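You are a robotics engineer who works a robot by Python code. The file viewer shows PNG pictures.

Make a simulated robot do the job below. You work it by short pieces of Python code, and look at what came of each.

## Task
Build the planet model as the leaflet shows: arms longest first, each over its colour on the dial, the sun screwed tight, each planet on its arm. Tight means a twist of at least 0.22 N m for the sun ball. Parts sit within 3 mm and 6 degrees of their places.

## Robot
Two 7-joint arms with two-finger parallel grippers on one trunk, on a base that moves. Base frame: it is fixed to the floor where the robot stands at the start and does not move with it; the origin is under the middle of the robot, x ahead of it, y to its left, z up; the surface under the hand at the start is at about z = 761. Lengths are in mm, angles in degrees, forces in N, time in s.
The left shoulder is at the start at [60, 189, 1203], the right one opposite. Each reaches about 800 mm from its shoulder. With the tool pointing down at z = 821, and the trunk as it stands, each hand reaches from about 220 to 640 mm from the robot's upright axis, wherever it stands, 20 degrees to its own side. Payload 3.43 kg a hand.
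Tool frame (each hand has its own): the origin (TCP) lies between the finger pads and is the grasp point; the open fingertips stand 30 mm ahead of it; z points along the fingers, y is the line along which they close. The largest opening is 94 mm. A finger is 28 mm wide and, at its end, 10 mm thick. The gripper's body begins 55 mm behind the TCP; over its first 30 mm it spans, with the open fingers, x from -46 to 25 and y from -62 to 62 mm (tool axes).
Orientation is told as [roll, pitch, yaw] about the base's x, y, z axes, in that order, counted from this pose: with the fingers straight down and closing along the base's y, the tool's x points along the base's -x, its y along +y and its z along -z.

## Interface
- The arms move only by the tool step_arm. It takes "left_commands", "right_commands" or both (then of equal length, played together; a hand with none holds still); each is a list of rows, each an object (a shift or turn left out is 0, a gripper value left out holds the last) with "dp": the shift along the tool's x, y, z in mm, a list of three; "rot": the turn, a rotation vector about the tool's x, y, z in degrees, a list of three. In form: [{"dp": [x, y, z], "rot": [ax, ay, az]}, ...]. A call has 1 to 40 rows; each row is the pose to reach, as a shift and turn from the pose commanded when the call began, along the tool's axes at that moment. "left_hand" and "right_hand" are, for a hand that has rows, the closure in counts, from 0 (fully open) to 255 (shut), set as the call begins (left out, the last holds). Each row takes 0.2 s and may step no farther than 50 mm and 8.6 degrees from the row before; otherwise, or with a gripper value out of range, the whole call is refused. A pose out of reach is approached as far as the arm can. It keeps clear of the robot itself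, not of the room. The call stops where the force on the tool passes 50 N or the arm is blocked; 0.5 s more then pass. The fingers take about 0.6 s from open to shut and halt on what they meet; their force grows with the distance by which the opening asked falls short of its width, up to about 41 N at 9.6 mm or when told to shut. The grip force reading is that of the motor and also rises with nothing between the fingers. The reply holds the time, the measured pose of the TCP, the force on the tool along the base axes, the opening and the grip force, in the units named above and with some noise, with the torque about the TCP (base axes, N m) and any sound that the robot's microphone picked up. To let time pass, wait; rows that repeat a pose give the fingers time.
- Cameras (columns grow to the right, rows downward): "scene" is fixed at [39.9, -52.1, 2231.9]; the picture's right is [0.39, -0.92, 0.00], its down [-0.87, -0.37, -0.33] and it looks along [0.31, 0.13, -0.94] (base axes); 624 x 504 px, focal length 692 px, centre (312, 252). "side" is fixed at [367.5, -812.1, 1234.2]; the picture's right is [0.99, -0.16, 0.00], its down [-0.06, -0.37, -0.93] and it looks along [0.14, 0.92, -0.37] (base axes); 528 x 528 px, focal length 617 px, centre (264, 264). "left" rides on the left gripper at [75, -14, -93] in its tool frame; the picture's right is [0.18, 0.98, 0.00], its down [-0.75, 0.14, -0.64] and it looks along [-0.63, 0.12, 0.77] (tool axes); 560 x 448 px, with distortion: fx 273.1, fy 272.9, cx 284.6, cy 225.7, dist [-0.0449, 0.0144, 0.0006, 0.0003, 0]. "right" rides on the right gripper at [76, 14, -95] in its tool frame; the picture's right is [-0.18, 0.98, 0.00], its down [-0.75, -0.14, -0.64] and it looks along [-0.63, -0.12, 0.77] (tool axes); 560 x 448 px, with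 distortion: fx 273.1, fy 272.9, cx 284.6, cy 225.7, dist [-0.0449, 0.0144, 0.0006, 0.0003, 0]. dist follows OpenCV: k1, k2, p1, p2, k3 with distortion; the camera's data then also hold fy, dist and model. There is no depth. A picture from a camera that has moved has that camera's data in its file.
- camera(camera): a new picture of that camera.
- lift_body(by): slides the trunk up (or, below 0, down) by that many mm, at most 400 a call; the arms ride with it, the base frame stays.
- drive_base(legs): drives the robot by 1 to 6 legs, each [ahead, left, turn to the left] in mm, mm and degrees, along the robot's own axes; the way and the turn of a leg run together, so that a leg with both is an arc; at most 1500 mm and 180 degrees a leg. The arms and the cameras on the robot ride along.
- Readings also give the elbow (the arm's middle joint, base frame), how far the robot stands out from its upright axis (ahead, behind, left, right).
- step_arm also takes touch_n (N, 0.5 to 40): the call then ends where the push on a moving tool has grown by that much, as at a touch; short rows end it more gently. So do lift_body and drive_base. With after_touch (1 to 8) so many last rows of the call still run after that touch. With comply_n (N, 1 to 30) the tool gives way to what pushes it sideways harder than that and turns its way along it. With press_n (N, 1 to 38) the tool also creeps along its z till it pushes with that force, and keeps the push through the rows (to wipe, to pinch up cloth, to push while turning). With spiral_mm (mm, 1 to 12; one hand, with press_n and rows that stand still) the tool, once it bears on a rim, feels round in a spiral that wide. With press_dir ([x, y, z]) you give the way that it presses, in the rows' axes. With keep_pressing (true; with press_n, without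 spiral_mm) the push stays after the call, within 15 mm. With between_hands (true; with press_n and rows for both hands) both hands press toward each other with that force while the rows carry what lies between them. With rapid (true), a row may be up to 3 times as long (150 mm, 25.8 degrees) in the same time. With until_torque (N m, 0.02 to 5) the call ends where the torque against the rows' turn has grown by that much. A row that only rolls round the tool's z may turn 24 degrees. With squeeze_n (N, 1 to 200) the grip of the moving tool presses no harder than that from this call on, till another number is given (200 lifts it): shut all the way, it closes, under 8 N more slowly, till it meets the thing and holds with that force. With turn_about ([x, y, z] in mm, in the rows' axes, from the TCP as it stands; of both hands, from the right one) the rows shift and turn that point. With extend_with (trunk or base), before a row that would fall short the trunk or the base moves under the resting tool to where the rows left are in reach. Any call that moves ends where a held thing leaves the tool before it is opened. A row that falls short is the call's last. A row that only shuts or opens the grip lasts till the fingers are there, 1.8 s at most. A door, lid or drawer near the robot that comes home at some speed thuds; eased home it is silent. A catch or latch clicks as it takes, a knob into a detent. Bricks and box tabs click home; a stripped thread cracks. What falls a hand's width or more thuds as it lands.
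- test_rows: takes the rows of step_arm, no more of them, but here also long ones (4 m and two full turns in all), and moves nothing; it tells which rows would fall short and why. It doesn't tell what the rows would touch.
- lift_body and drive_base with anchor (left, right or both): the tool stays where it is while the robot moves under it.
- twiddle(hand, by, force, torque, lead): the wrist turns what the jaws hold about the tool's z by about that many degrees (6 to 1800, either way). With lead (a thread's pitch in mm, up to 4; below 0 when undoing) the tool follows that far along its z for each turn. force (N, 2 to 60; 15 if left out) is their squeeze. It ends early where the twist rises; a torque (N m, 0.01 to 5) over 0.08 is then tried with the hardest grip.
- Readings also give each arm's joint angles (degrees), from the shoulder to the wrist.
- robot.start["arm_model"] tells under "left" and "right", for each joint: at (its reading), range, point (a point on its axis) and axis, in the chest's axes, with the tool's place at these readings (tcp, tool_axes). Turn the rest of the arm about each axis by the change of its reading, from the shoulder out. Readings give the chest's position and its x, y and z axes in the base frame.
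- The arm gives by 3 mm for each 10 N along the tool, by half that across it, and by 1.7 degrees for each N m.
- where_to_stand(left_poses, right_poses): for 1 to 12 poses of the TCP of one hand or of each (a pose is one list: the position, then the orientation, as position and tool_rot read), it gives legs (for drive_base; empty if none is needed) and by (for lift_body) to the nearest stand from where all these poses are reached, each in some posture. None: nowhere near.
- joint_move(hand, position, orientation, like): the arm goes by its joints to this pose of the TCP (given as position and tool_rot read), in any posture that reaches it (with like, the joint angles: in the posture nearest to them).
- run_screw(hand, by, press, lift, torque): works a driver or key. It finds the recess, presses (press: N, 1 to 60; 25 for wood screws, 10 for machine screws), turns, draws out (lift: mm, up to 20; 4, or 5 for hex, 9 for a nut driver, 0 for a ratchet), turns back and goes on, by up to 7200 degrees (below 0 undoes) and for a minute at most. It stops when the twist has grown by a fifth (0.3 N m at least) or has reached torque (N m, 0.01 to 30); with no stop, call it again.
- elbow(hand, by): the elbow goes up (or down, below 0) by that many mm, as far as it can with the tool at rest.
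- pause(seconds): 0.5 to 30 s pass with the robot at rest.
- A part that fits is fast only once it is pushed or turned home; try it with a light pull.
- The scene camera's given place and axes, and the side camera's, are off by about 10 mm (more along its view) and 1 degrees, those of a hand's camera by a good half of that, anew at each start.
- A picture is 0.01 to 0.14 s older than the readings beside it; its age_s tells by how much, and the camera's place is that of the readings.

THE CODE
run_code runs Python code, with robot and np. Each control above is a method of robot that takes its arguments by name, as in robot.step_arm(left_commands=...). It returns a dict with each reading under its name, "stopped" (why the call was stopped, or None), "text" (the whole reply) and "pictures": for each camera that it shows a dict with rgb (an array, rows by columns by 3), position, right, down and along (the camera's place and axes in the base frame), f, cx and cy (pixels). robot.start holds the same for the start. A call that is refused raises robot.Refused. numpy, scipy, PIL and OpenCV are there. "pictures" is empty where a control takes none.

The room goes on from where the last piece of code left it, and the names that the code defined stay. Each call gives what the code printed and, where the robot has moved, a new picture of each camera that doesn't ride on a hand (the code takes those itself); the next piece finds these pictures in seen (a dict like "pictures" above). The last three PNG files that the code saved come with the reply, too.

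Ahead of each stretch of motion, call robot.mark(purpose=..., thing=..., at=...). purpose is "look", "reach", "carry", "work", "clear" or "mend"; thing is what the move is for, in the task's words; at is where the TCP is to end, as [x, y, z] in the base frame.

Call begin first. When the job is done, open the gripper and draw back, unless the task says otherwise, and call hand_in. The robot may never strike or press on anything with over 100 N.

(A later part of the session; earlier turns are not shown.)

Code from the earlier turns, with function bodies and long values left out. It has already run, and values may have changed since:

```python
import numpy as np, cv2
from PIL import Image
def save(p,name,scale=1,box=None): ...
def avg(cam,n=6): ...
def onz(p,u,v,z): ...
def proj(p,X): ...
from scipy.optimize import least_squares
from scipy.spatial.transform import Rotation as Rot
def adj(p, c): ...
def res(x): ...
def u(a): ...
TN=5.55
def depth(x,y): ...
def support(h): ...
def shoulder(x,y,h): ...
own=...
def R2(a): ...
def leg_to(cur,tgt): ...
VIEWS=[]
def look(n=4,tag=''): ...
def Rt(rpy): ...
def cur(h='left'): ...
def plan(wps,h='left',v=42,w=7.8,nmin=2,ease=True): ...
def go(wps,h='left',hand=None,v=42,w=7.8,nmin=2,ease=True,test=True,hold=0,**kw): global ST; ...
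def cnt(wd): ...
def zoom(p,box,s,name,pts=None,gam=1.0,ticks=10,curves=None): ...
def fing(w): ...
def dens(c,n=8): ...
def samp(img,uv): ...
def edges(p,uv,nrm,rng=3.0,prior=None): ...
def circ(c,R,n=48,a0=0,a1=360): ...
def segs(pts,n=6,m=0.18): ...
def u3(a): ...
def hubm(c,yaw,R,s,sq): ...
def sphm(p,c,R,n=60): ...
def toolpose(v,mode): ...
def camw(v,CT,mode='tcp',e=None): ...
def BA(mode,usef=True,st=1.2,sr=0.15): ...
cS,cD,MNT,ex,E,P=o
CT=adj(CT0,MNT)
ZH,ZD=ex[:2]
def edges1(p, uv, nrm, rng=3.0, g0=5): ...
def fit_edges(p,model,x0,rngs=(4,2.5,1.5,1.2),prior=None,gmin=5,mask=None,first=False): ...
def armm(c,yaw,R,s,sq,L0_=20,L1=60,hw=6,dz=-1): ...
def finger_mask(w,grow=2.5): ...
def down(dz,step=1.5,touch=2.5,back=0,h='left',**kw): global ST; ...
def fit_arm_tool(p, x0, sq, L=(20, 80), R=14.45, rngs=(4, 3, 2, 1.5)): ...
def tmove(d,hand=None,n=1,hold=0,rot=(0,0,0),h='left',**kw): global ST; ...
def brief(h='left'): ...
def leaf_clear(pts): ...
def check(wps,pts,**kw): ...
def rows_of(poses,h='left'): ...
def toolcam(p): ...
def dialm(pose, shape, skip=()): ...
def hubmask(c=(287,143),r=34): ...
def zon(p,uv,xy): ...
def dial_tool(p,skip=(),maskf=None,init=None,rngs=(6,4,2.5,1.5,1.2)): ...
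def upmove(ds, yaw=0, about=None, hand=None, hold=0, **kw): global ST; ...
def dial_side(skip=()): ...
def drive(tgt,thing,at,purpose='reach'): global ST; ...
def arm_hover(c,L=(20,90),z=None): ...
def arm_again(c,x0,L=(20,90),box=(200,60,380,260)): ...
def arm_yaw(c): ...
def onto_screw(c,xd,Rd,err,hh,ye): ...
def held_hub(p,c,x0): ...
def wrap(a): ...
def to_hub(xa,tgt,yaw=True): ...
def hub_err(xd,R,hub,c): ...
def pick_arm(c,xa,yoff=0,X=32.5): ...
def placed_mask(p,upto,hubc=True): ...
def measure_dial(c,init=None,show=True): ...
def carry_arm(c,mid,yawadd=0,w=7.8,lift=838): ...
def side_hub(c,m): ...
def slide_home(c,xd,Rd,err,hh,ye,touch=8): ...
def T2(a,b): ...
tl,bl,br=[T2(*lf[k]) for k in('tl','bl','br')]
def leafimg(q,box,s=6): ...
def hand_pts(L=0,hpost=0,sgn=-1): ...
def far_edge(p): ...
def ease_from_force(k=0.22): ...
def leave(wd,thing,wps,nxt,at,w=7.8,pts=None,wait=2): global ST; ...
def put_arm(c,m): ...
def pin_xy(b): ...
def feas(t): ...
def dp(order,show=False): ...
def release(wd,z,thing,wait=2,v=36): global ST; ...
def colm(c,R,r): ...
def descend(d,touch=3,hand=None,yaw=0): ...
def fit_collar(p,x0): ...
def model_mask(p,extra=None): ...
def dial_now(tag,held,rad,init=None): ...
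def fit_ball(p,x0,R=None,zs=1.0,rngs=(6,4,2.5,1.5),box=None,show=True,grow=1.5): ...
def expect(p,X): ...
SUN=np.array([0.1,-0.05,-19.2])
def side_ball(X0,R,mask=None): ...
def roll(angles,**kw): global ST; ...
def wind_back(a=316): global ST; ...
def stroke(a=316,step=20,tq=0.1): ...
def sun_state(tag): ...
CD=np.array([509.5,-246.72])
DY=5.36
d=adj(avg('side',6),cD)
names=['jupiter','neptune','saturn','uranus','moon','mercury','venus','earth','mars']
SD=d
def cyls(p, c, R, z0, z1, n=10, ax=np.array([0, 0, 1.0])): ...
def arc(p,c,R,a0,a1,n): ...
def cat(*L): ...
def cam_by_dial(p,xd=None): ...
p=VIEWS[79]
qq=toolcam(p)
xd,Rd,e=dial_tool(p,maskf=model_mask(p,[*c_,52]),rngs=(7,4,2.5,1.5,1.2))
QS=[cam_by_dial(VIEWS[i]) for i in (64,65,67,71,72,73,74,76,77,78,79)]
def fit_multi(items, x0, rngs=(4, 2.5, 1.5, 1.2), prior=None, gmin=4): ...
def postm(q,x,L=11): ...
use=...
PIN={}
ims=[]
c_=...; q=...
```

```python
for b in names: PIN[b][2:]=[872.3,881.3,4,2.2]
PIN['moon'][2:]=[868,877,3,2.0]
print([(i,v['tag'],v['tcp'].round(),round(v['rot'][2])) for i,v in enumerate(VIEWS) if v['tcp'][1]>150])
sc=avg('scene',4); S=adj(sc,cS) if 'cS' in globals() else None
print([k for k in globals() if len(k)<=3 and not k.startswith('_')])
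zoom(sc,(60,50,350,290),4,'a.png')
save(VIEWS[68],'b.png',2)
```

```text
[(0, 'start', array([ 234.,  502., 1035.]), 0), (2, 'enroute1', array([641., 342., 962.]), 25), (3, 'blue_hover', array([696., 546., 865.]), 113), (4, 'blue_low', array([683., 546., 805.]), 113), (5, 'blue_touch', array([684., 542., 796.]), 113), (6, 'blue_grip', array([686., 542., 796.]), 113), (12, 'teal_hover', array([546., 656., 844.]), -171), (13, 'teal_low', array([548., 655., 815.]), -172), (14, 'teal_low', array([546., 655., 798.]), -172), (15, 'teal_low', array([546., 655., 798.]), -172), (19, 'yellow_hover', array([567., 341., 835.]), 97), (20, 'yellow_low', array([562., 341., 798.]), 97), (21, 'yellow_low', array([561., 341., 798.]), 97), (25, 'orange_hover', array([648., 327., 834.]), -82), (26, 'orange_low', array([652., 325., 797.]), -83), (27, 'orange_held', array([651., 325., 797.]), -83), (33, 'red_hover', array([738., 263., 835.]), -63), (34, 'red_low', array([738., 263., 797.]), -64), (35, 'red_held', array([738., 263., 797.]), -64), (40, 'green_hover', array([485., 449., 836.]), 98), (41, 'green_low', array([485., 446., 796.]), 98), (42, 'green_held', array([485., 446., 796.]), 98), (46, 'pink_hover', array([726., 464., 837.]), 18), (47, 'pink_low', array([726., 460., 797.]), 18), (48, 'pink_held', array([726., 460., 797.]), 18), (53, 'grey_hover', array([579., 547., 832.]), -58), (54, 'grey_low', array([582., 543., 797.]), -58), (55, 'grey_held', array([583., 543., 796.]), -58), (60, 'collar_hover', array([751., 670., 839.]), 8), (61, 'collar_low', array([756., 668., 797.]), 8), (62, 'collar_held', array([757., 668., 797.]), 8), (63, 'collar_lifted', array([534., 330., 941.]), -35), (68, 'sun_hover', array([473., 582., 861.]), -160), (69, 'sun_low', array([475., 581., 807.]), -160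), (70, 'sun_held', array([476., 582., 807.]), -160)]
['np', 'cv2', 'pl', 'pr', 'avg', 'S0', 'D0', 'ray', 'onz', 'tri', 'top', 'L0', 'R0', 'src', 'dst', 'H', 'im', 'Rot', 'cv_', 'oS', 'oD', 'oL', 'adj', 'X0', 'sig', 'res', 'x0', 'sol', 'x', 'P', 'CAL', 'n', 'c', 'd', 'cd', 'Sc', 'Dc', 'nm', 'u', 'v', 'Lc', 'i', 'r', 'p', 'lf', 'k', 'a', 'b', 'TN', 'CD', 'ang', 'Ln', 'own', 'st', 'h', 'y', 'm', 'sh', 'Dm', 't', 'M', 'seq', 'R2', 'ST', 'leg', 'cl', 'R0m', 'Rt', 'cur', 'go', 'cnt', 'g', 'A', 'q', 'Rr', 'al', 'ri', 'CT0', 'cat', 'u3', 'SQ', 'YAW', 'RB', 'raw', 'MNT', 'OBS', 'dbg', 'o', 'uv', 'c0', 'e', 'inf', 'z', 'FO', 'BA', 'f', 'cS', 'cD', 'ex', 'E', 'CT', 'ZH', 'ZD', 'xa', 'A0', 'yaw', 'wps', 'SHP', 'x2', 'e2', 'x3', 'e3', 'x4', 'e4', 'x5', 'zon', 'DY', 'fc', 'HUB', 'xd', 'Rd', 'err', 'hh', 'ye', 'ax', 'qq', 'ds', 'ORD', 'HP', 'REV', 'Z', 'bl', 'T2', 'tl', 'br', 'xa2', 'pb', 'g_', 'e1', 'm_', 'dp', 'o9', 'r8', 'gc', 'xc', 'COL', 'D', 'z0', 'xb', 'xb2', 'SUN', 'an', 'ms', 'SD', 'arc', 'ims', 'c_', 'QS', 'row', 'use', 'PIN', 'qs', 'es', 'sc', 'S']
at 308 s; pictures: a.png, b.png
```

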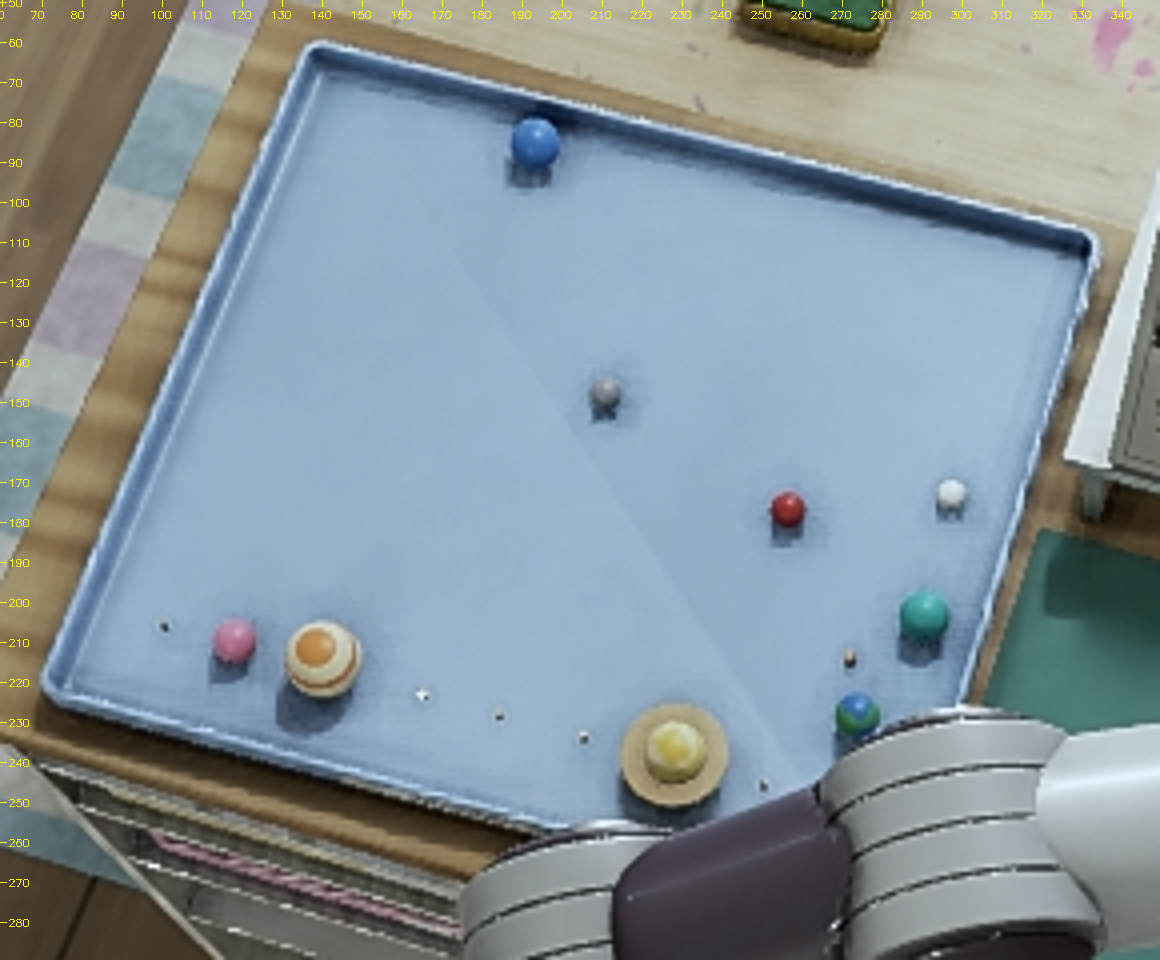

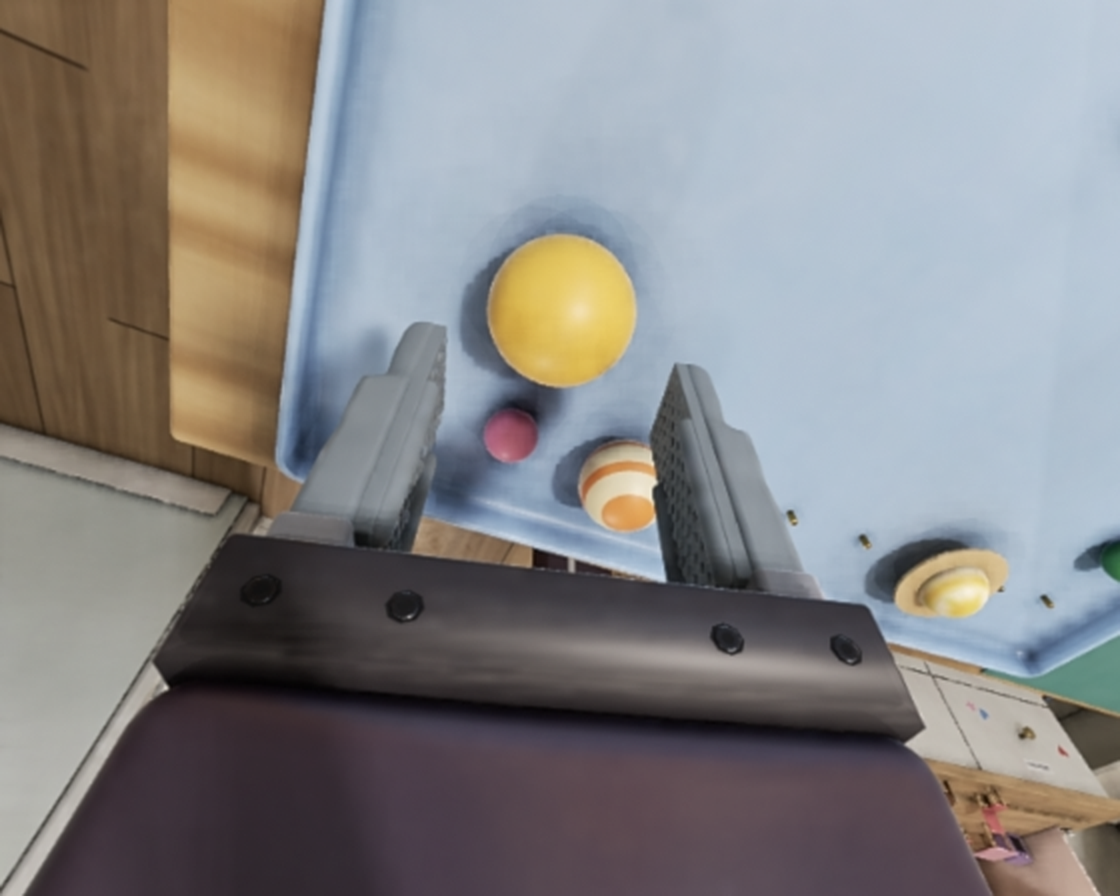

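```python
for uv in [(72,223),(139,61),(334,110),(195,257),(301,225),(135,240)]: print(uv,np.round(onz(S,np.array(uv,float),781.5),1))
for uv in [(165,222.5),(184.5,228.5),(205.5,233.5),(250.5,245.5),(101,205.5),(272,213.5)]: print('pin',uv,np.round(onz(S,np.array(uv,float),771),1))
print({k:np.round(v,1) for k,v in P.items()})
print('tl',tl,'br',br,'TN',TN)
zoom(SD,(350,100,528,390),4,'a.png',ticks=0)
zoom(sc,(335,100,560,225),5,'b.png',ticks=0)
import os; print([f for f in os.listdir('.') if f.endswith('png')])
```

```text
Traceback (most recent call last):
  File "code92", line 1, in <module>
    for uv in [(72,223),(139,61),(334,110),(195,257),(301,225),(135,240)]: print(uv,np.round(onz(S,np.array(uv,float),781.5),1))
                                                                                             ~~~^^^^^^^^^^^^^^^^^^^^^^^^^^^^
TypeError: onz() missing 1 required positional argument: 'z'
at 308 s; pictures: none, as the robot has not moved
```

```python
for uv in [(72,223),(139,61),(334,110),(195,257),(301,225),(135,240)]: print(uv,np.round(onz(S,*uv,781.5),1))
for uv in [(165,222.5),(184.5,228.5),(205.5,233.5),(250.5,245.5),(101,205.5),(272,213.5)]: print('pin',uv,np.round(onz(S,*uv,771),1))
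print({k:np.round(v,1) for k,v in P.items()})
print('tl',tl,'br',br,'TN',TN)
zoom(SD,(350,100,528,390),4,'a.png',ticks=0)
zoom(sc,(335,100,560,225),5,'b.png',ticks=0)
import os; print([f for f in os.listdir('.') if f.endswith('png')])
```

```text
(72, 223) [336.7 646.7 781.5]
(139, 61) [768.2 703.3 781.5]
(334, 110) [830.2 217.9 781.5]
(195, 257) [372.6 359.5 781.5]
(301, 225) [532.9 175.  781.5]
(135, 240) [356.1 499.  781.5]
pin (165, 222.5) [421.9 460.3 771. ]
pin (184.5, 228.5) [426.2 413.7 771. ]
pin (205.5, 233.5) [433.9 365.2 771. ]
pin (250.5, 245.5) [447.6 260.8 771. ]
pin (101, 205.5) [401.8 612.2 771. ]
pin (272, 213.5) [536.2 247.9 771. ]
{'blue_h': array([697.2, 514.2, 773.4]), 'blue_t': array([632. , 666. , 859.6]), 'collar': array([755.9, 669.1, 771.7]), 'di_blue': array([ 512.5, -276.3,  783.7]), 'di_green': array([ 529.1, -223.7,  783.7]), 'di_grey': array([ 539. , -244.9,  783.7]), 'di_orange': array([ 486.6, -227.6,  783.7]), 'di_pink': array([ 480.1, -249.7,  783.7]), 'di_red': array([ 490.3, -269.9,  783.7]), 'di_teal': array([ 506.6, -217.4,  783.7]), 'di_yellow': array([ 532.4, -265.4,  783.7]), 'do_blue': array([ 516.5, -319.3,  783.7]), 'do_green': array([ 555.7, -190.4,  783.7]), 'do_grey': array([ 582.2, -240.1,  783.7]), 'do_orange': array([ 453.1, -199.5,  783.7]), 'do_pink': array([ 436.6, -253.6,  783.7]), 'do_red': array([ 463.5, -303.2,  783.7]), 'do_teal': array([ 502.6, -174.2,  783.7]), 'do_yellow': array([ 566.4, -293.4,  783.7]), 'earth': array([502.8, 228.5, 777.8]), 'green_h': array([490.6, 414.1, 773.4]), 'green_t': array([478.8, 497.9, 814.2]), 'grey_h': array([596.5, 519.3, 773.4]), 'grey_t': array([566.3, 567.2, 795.7]), 'jupiter': array([413.7, 514.2, 787. ]), 'mars': array([603. , 316.5, 775. ]), 'mercury': array([628.8, 444.8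, 773.3]), 'moon': array([648.8, 234.8, 773.8]), 'moon_t': array([474.8, 525.8, 814.9]), 'neptune': array([759.7, 553.2, 779.9]), 'orange_h': array([654.1, 294.3, 773.4]), 'orange_t': array([637.9, 409.4, 833.6]), 'pink_h': array([694.3, 451.7, 773.4]), 'pink_t': array([760.2, 472.7, 807.8]), 'red_h': array([752.2, 234.2, 773.4]), 'red_t': array([706.8, 323. , 826.4]), 'saturn': array([440.8, 311.2, 781. ]), 'screw': array([ 509.4, -245.3,  874.2]), 'sun': array([473.7, 581.9, 788. ]), 'teal_h': array([578.6, 663. , 773.4]), 'teal_t': array([429.8, 640.2, 851.8]), 'uranus': array([572.3, 217.8, 779.7]), 'venus': array([407. , 568.9, 776. ]), 'yellow_h': array([566. , 309.5, 773.4]), 'yellow_t': array([548.8, 440.3, 844.3])}
tl [ 814.79  162.48 1116.51] br [ 712.17 -266.89  853.77] TN 5.55
['r.png', 't.png', 'leaf.png', 'a.png', 'c.png', 's.png', 'd2.png', 'd.png', 'l.png', 'b.png']
at 308 s; pictures: a.png, b.png
```

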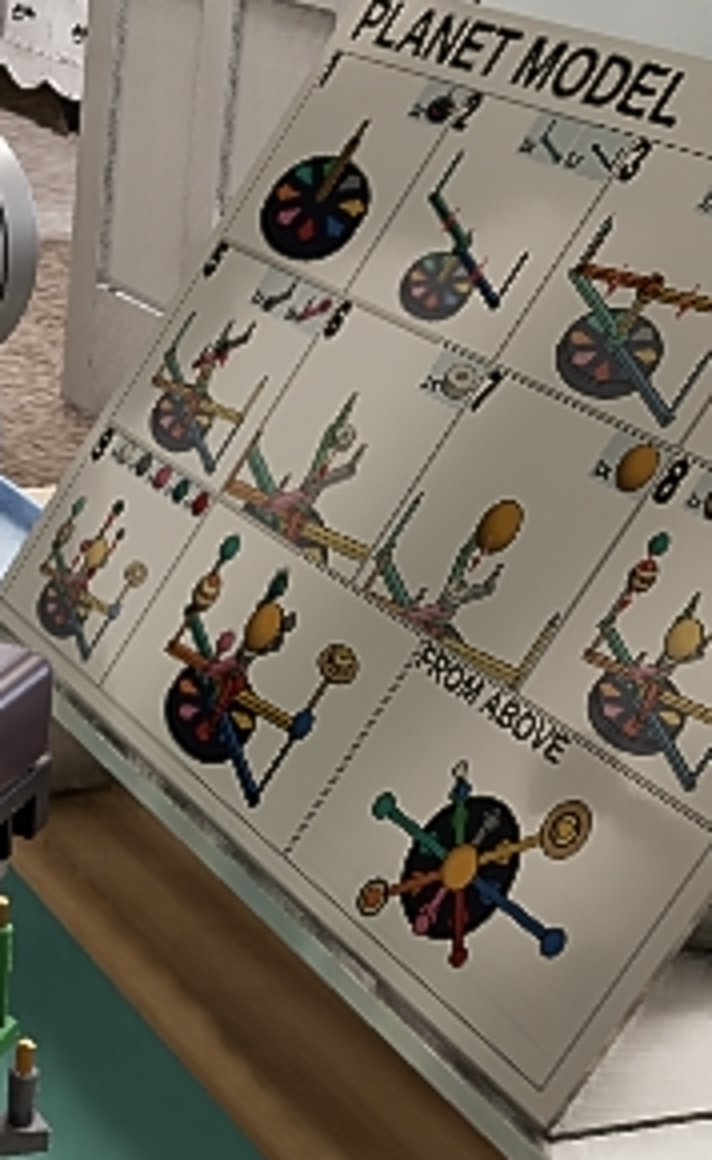

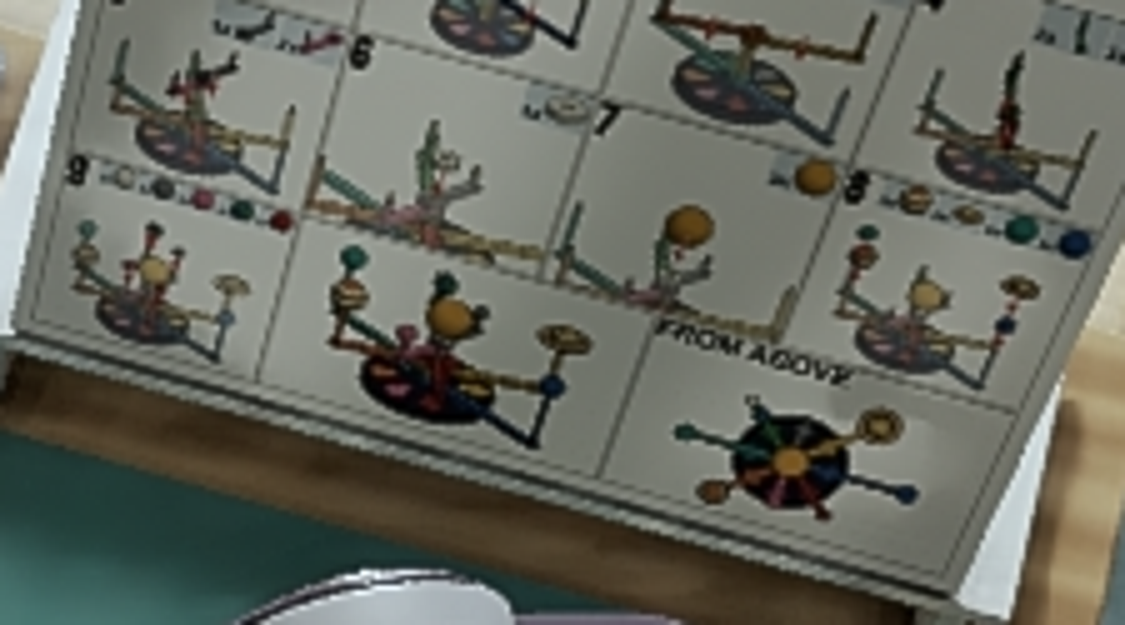

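```python
J=P['jupiter']; c0=cur()
wps=[[c0[0],c0[1],948,0,0,c0[5]],[512,-150,960,0,0,-110],[500,180,935,0,0,-35],[440,450,880,0,0,30],[J[0],J[1],846,0,0,45]]
leave(62,'sun ball',wps,'Jupiter',[J[0],J[1],802])
p=look(tag='jup_hover'); X=expect(p,J); print(X)
xb=fit_ball(p,[*X,20.5],rngs=(8,5,3,1.5)); save(p,'b.png',2)
d,x=dial_side(); zoom(d,(200,310,450,528),4,'c.png',curves=[proj(d,np.array([[*PIN[b][:2],z] for z in(850,880)])) for b in names])
```

```text
rows 26 leaflet clearance 128 at [499.16 191.39 933.68   0.     0.   -32.32] radius 266.0 513.0
t 309.3 | pos [511.3, -245.0, 939.0] [-0.1, -0.2, -131.7] F [-0.2, 0.1, -0.2] M [0.01, -0.01, 0.04] w 62.1 0.0 q [3.2, 54.5, 19.9, 58.1, 0.2, 47.5, -74.6] cz 1201.2
t 315.3 | pos [413.4, 516.1, 848.8] [-0.1, 0.0, 44.9] F [-0.1, 0.2, 0.4] M [0.0, 0.01, 0.02] w 62.1 0.0 q [121.2, 42.1, 40.5, 82.1, 0.2, 15.2, -16.2] cz 1201.3
[ -1.17  -1.46 -61.77]
ball [ -1.64  -0.58 -61.77  20.04] (0.39, 48, 90)
dial by side cam [ 509.53 -246.75    5.34] (0.14, 161, 224)
at 315 s; pictures: scene, side, a.png, b.png, c.png
```

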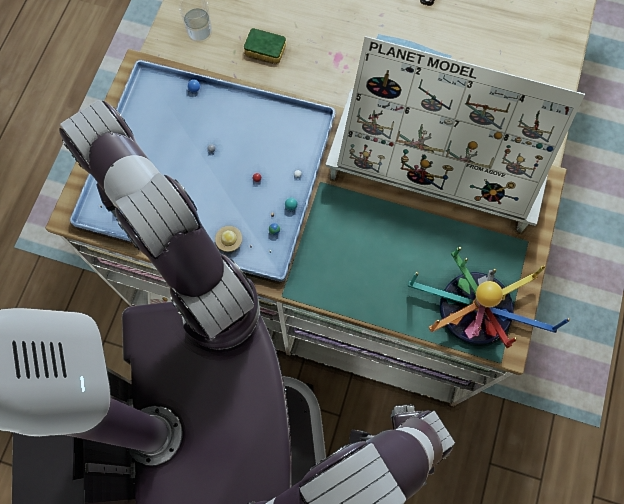

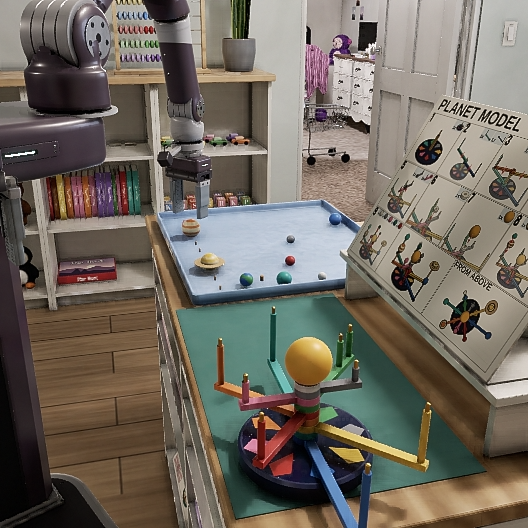

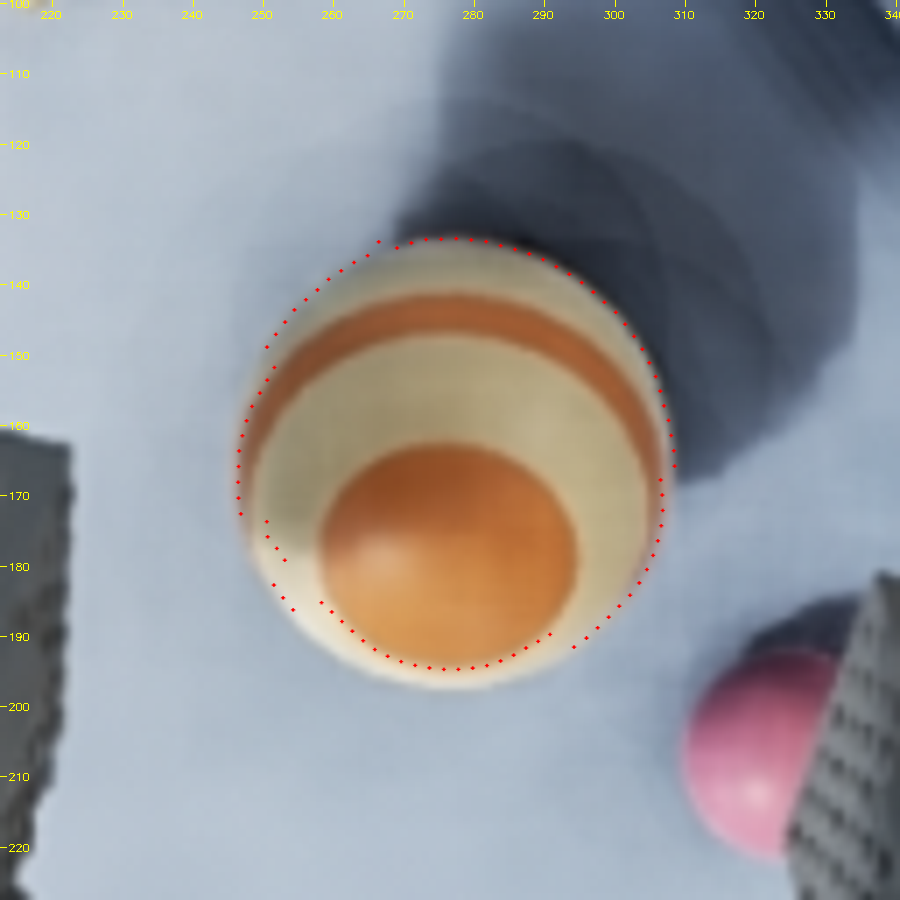

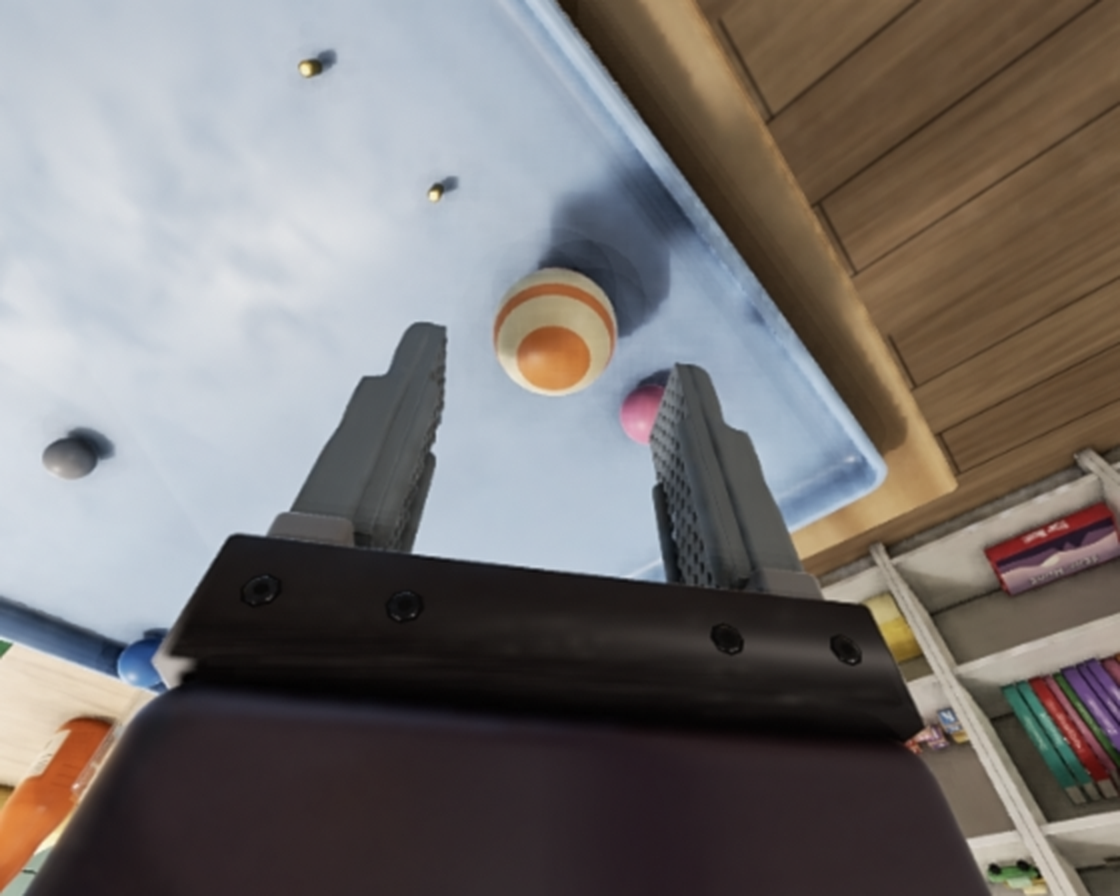

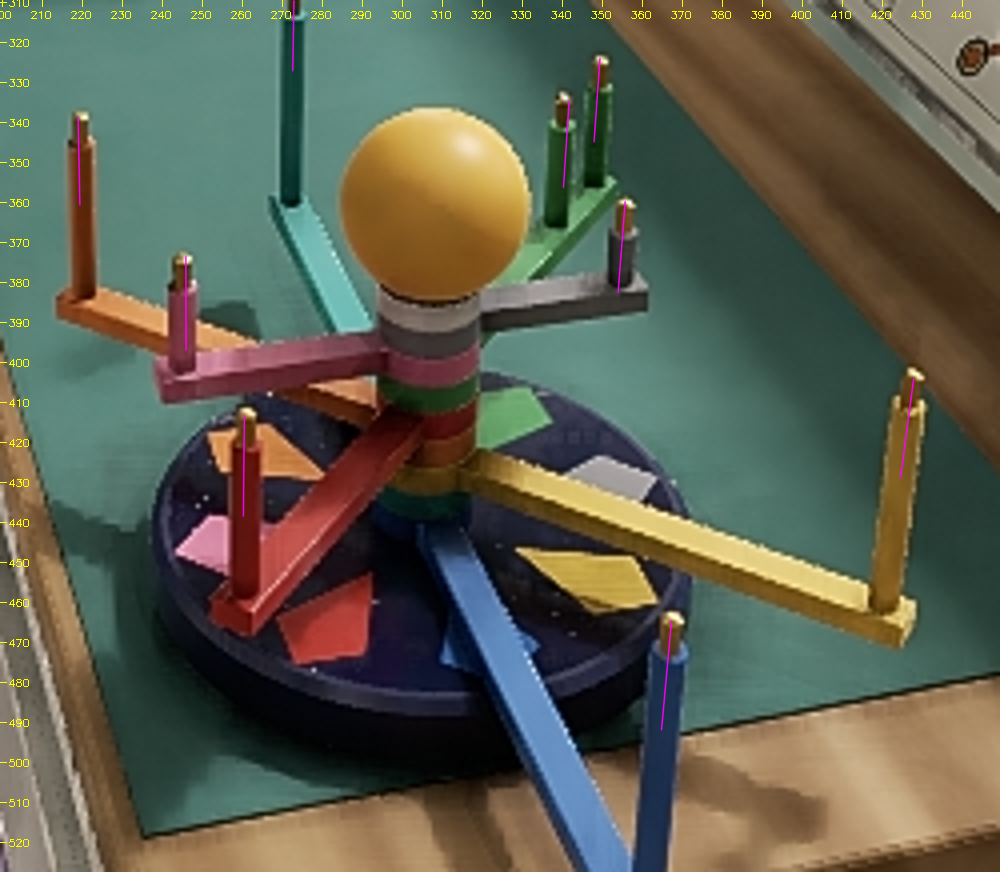

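```python
xb=fit_ball(p,[-0.8,-0.7,-61.77,20.7],rngs=(1.2,1.0,1.0))
for b in ['venus']: print(b,expect(p,P[b]))
```

```text
ball [ -0.47  -0.71 -61.77  20.9 ] (0.17, 78, 90)
venus [ 32.78  42.07 -72.73]
at 315 s; pictures: a.png
```

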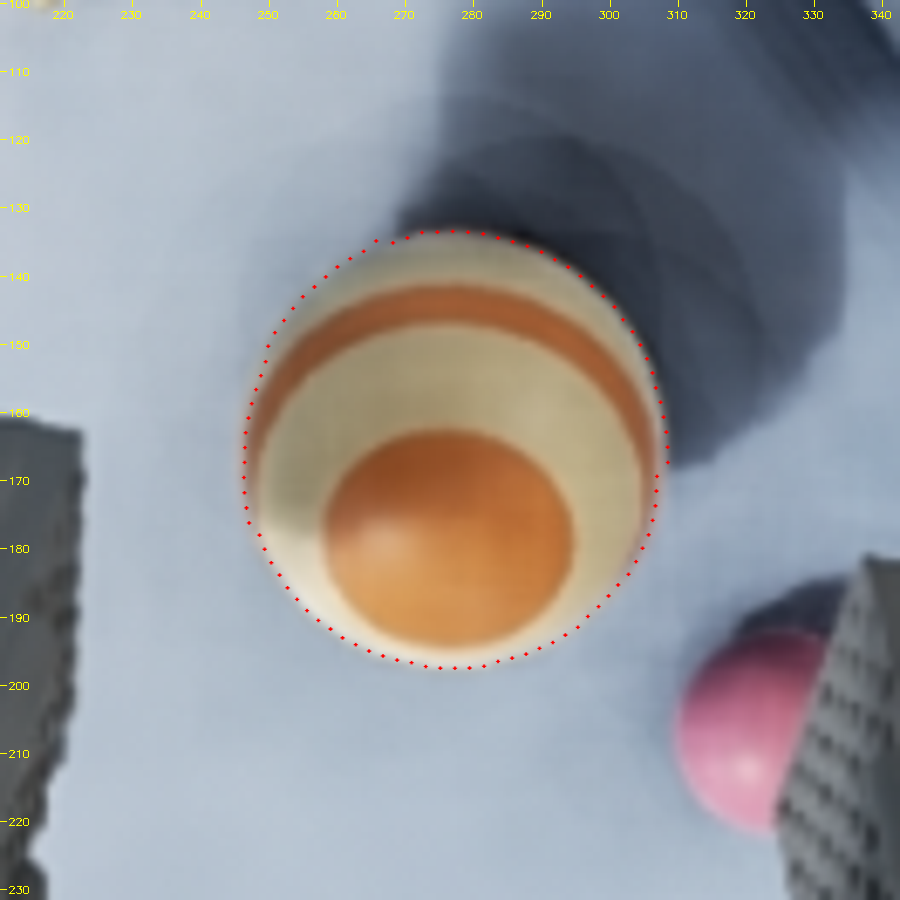

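```python
def sink(d,hand=None,touch=None,v=14):
    # smooth straight descent in the tool-up frame; sideways part done in the first half
    d=np.array(d,float); D=abs(d[2]); n=max(2,int(np.ceil(D/v))+1)
    s=np.sin(np.linspace(0,np.pi/2,n+1)[1:])**1.3 if n>2 else np.array([.6,1])
    kw={'touch_n':touch} if touch else {}
    return upmove([d*[min(1,2*t),min(1,2*t),t] for t in s],hand=hand,**kw)
sink([-0.4,-0.6,-46],hand=cnt(52))
p=look(tag='jup_low'); X=expect(p,J); print(X)
xb=fit_ball(p,[*X[:2],xb[2]+46,20.9],rngs=(3,1.5,1.0))
```

```text
t 316.7 | pos [414.8, 513.8, 800.0] [-0.1, -0.1, 44.8] F [0.6, -1.0, 0.1] M [-0.01, 0.0, 0.02] w 52.3 0.1 q [121.2, 50.5, 40.9, 76.3, 1.5, 12.2, -17.5] cz 1201.3
[ -0.56   1.08 -12.97]
ball [  0.61   0.3  -15.77  20.85] (0.21, 65, 90)
at 317 s; pictures: scene, side, a.png
```

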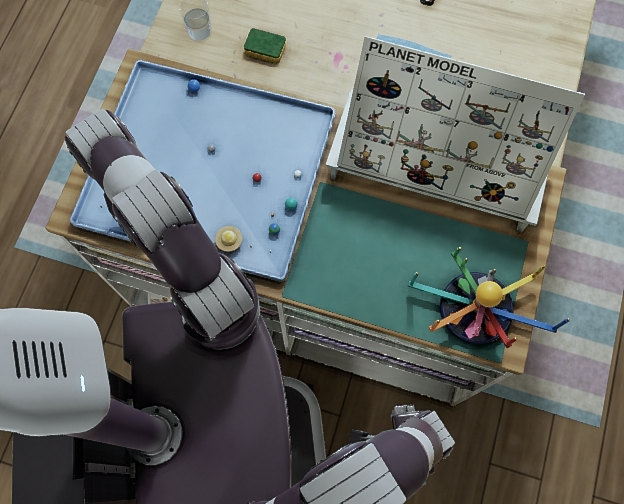

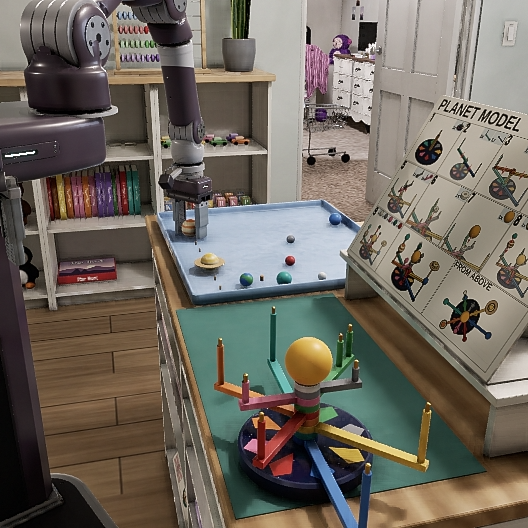

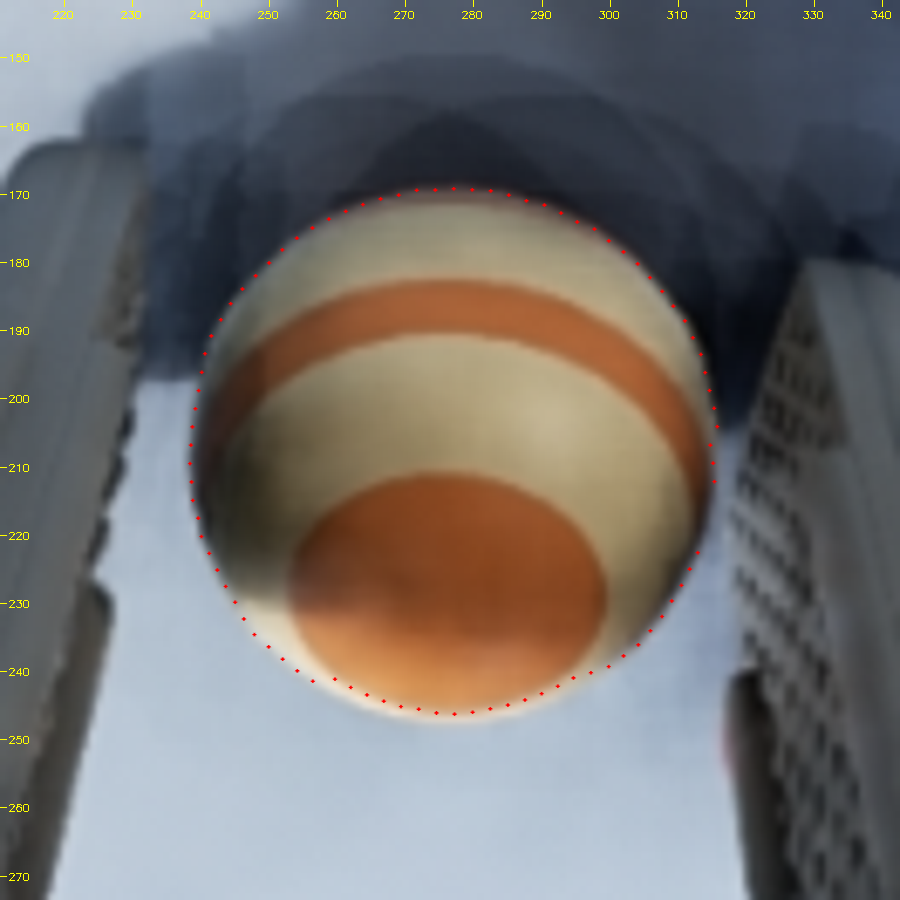

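```python
upmove([[0,0,0]],hand=255)
robot.mark(purpose='carry',thing='Jupiter',at=[float(PIN['jupiter'][0]),float(PIN['jupiter'][1]),906.])
upmove([[0,0,z] for z in(3,7,12,17)],touch_n=7)
p=look(tag='jup_lift'); xb=fit_ball(p,[0.6,0,-15.8],R=20.9,zs=2,rngs=(2,1.5,1.0)); save(p,'b.png',2)
```

```text
t 317.3 | pos [415.1, 514.0, 800.1] [-0.1, 0.0, 44.8] F [-0.4, 0.1, 0.4] M [0.01, 0.02, -0.06] w 39.0 41.8 q [121.2, 50.5, 40.8, 76.2, 1.3, 12.3, -17.3] cz 1201.3
t 318.5 | pos [413.6, 512.7, 818.8] [-0.2, 0.0, 44.8] F [0.1, 1.1, -0.5] M [-0.01, 0.0, -0.02] w 39.0 40.7 q [121.2, 47.0, 41.0, 78.9, 1.3, 13.0, -17.2] cz 1201.3
ball [  0.96   0.14 -16.44  20.9 ] (0.18, 49, 90)
at 319 s; pictures: scene, side, a.png, b.png
```

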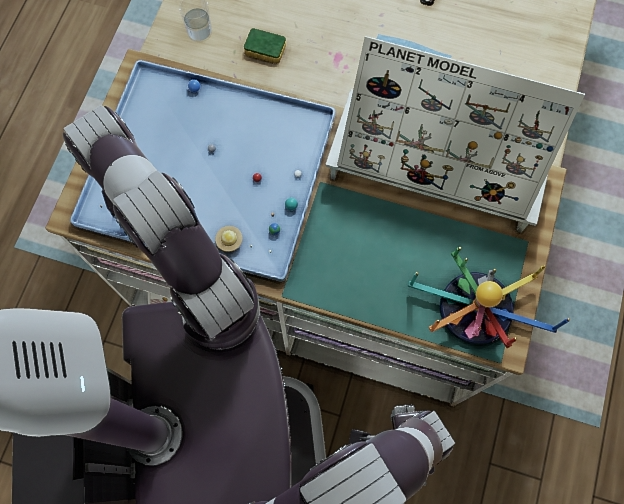

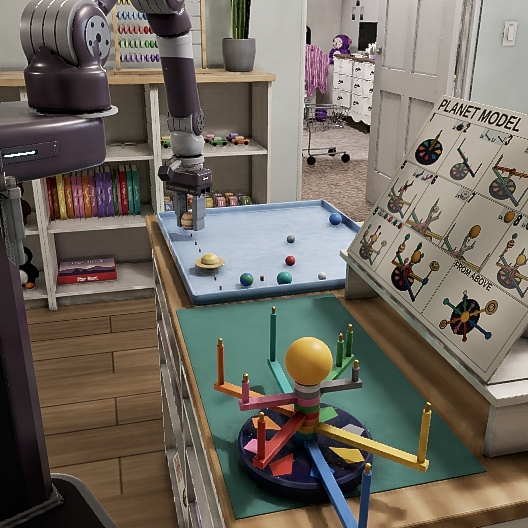

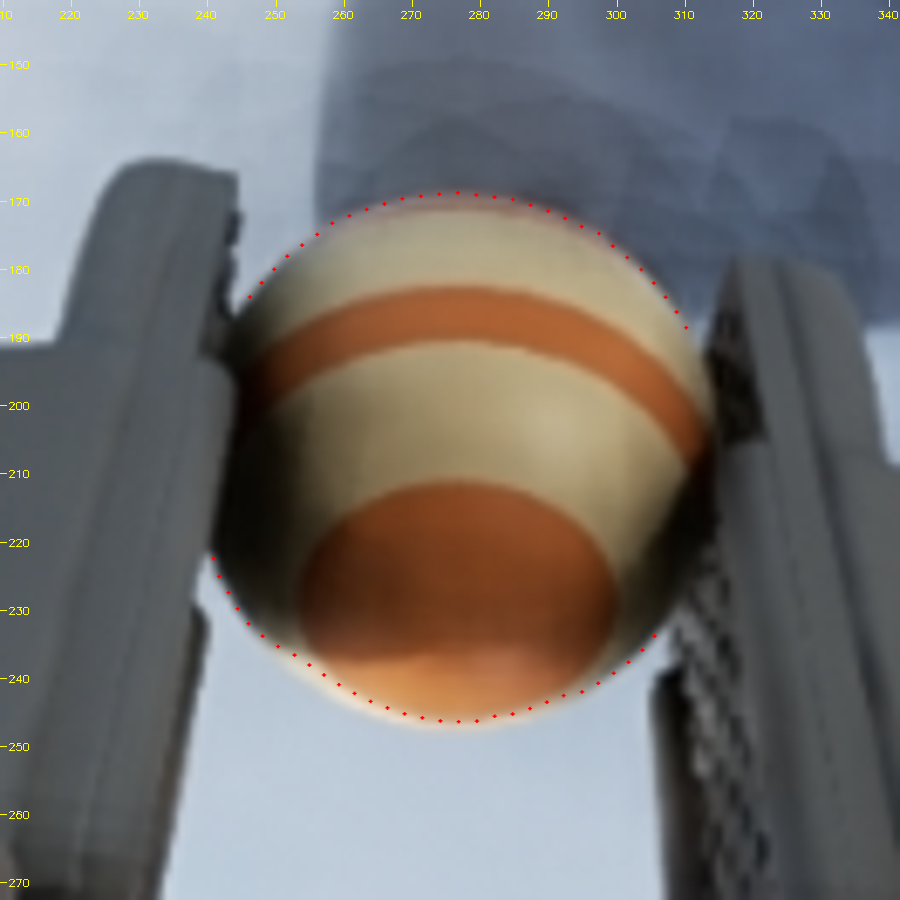

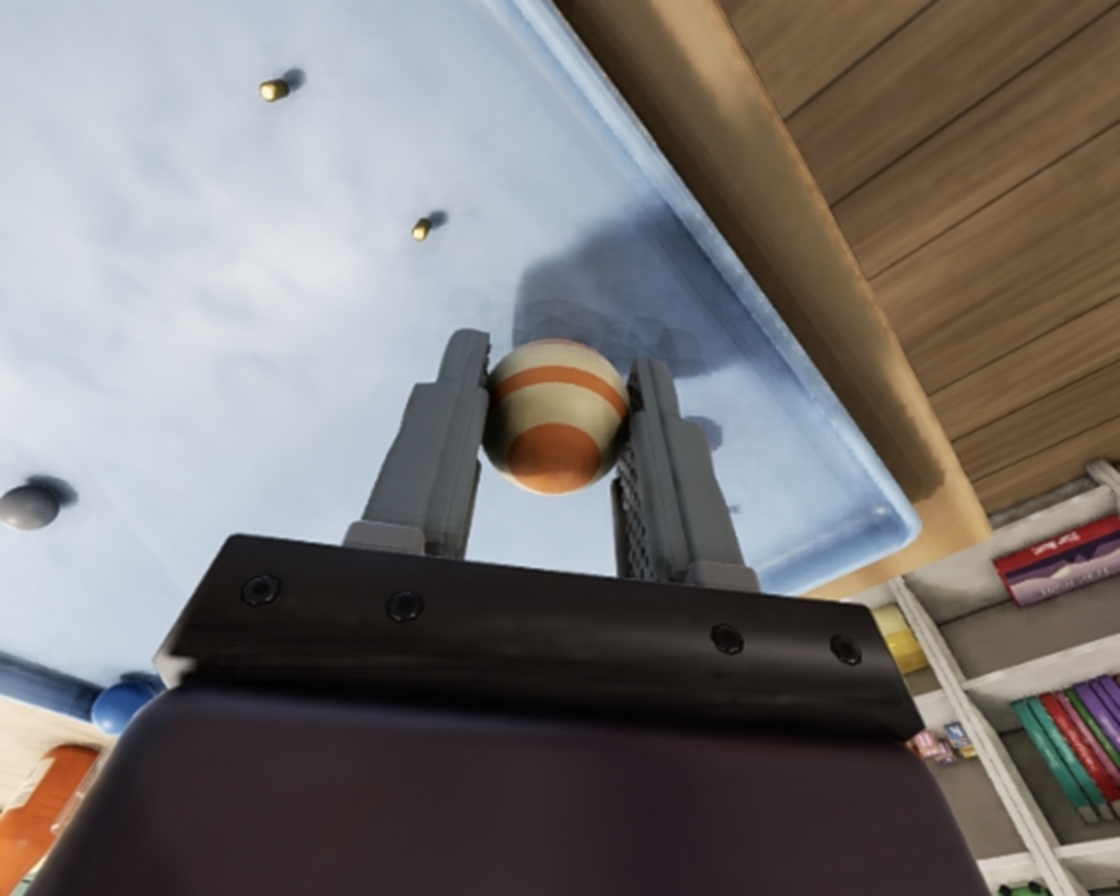

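```python
HB=np.array([0.85,0.1,-16.1]); RBALL=20.9
def over(b,yaw,gap):
    # TCP reading that puts the held ball's underside gap mm over the pin tip
    xy=PIN[b][:2]-R2(yaw)@HB[:2]+np.array([-0.6,1.6]); return [float(xy[0]),float(xy[1]),float(PIN[b][3]+gap+RBALL-HB[2]-2.8),0,0,yaw]
c0=cur(); e_=over('jupiter',-95,22)
wps=[[428,480,862,0,0,40],[495,200,925,0,0,-20],[455,-70,952,0,0,-78],e_]
check(wps,hand_pts()); go(wps)
def pin_look(b,tag,show=True):
    p=look(6,tag); qq=toolcam(p); c_=proj(qq,HB); rpx=RBALL/np.linalg.norm(HB-qq['position'])*273+5
    pm=model_mask(p,[*c_,rpx]); qw=camw(p,CT); cs=proj(qw,np.r_[CD,ZD+103.5]); rs=26/np.linalg.norm(np.r_[CD,ZD+103.5]-qw['position'])*273*1.25+6
    xd,Rd,e=dial_tool(p,maskf=lambda uv:pm(uv)&(np.hypot(*(uv-cs).T)>rs),rngs=(7,4,2.5,1.5,1.2)); p['xd']=xd
    q=cam_by_dial(p); print('TCP by dial',q['T'].round(2),'reading',p['tcp'],'ball by dial',(q['T']+q['M']@HB).round(2),'pin',PIN[b][:4].round(2))
    if show: zoom(p,(0,0,560,300),2,'b.png',pts=e,ticks=0)
    return p,q
p,q=pin_look('jupiter','jup_over')
c_=proj(q,np.r_[PIN['jupiter'][:2],866]); zoom(p,(int(c_[0]-35),int(c_[1]-40),int(c_[0]+35),int(c_[1]+40)),12,'a.png',pts=proj(q,postm(q,PIN['jupiter'],25)[0]))
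SD=adj(avg('side',6),cD); c_=proj(SD,np.r_[PIN['jupiter'][:2],900]); zoom(SD,(int(c_[0]-45),int(c_[1]-50),int(c_[0]+45),int(c_[1]+50)),9,'c.png',pts=np.r_[proj(SD,postm(SD,PIN['jupiter'],25)[0]),proj(SD,sphm(SD,q['T']+q['M']@HB,RBALL,40)[0])])
```

```text
rows 22 leaflet clearance 130 at [494.4  220.07 922.29   0.     0.   -15.64] radius 262.0 402.0
t 323.9 | pos [420.7, -169.3, 934.4] [-0.2, 0.2, -95.0] F [0.3, -0.9, -0.8] M [0.02, 0.03, 0.0] w 39.0 40.8 q [-1.8, 34.0, 32.5, 85.9, 0.0, 27.8, -32.8] cz 1201.8
dial in tool [  68.02   96.59 -153.82    0.91   -0.18  100.29] (0.07, 63, 224) tilt by reading 0.2 -0.2
TCP by dial [ 421.49 -171.36  939.26] reading [ 420.7 -169.3  934.4] ball by dial [ 421.27 -172.14  923.16] pin [ 418.38 -172.71  872.3   881.3 ]
at 324 s; pictures: scene, side, b.png, a.png, c.png
```

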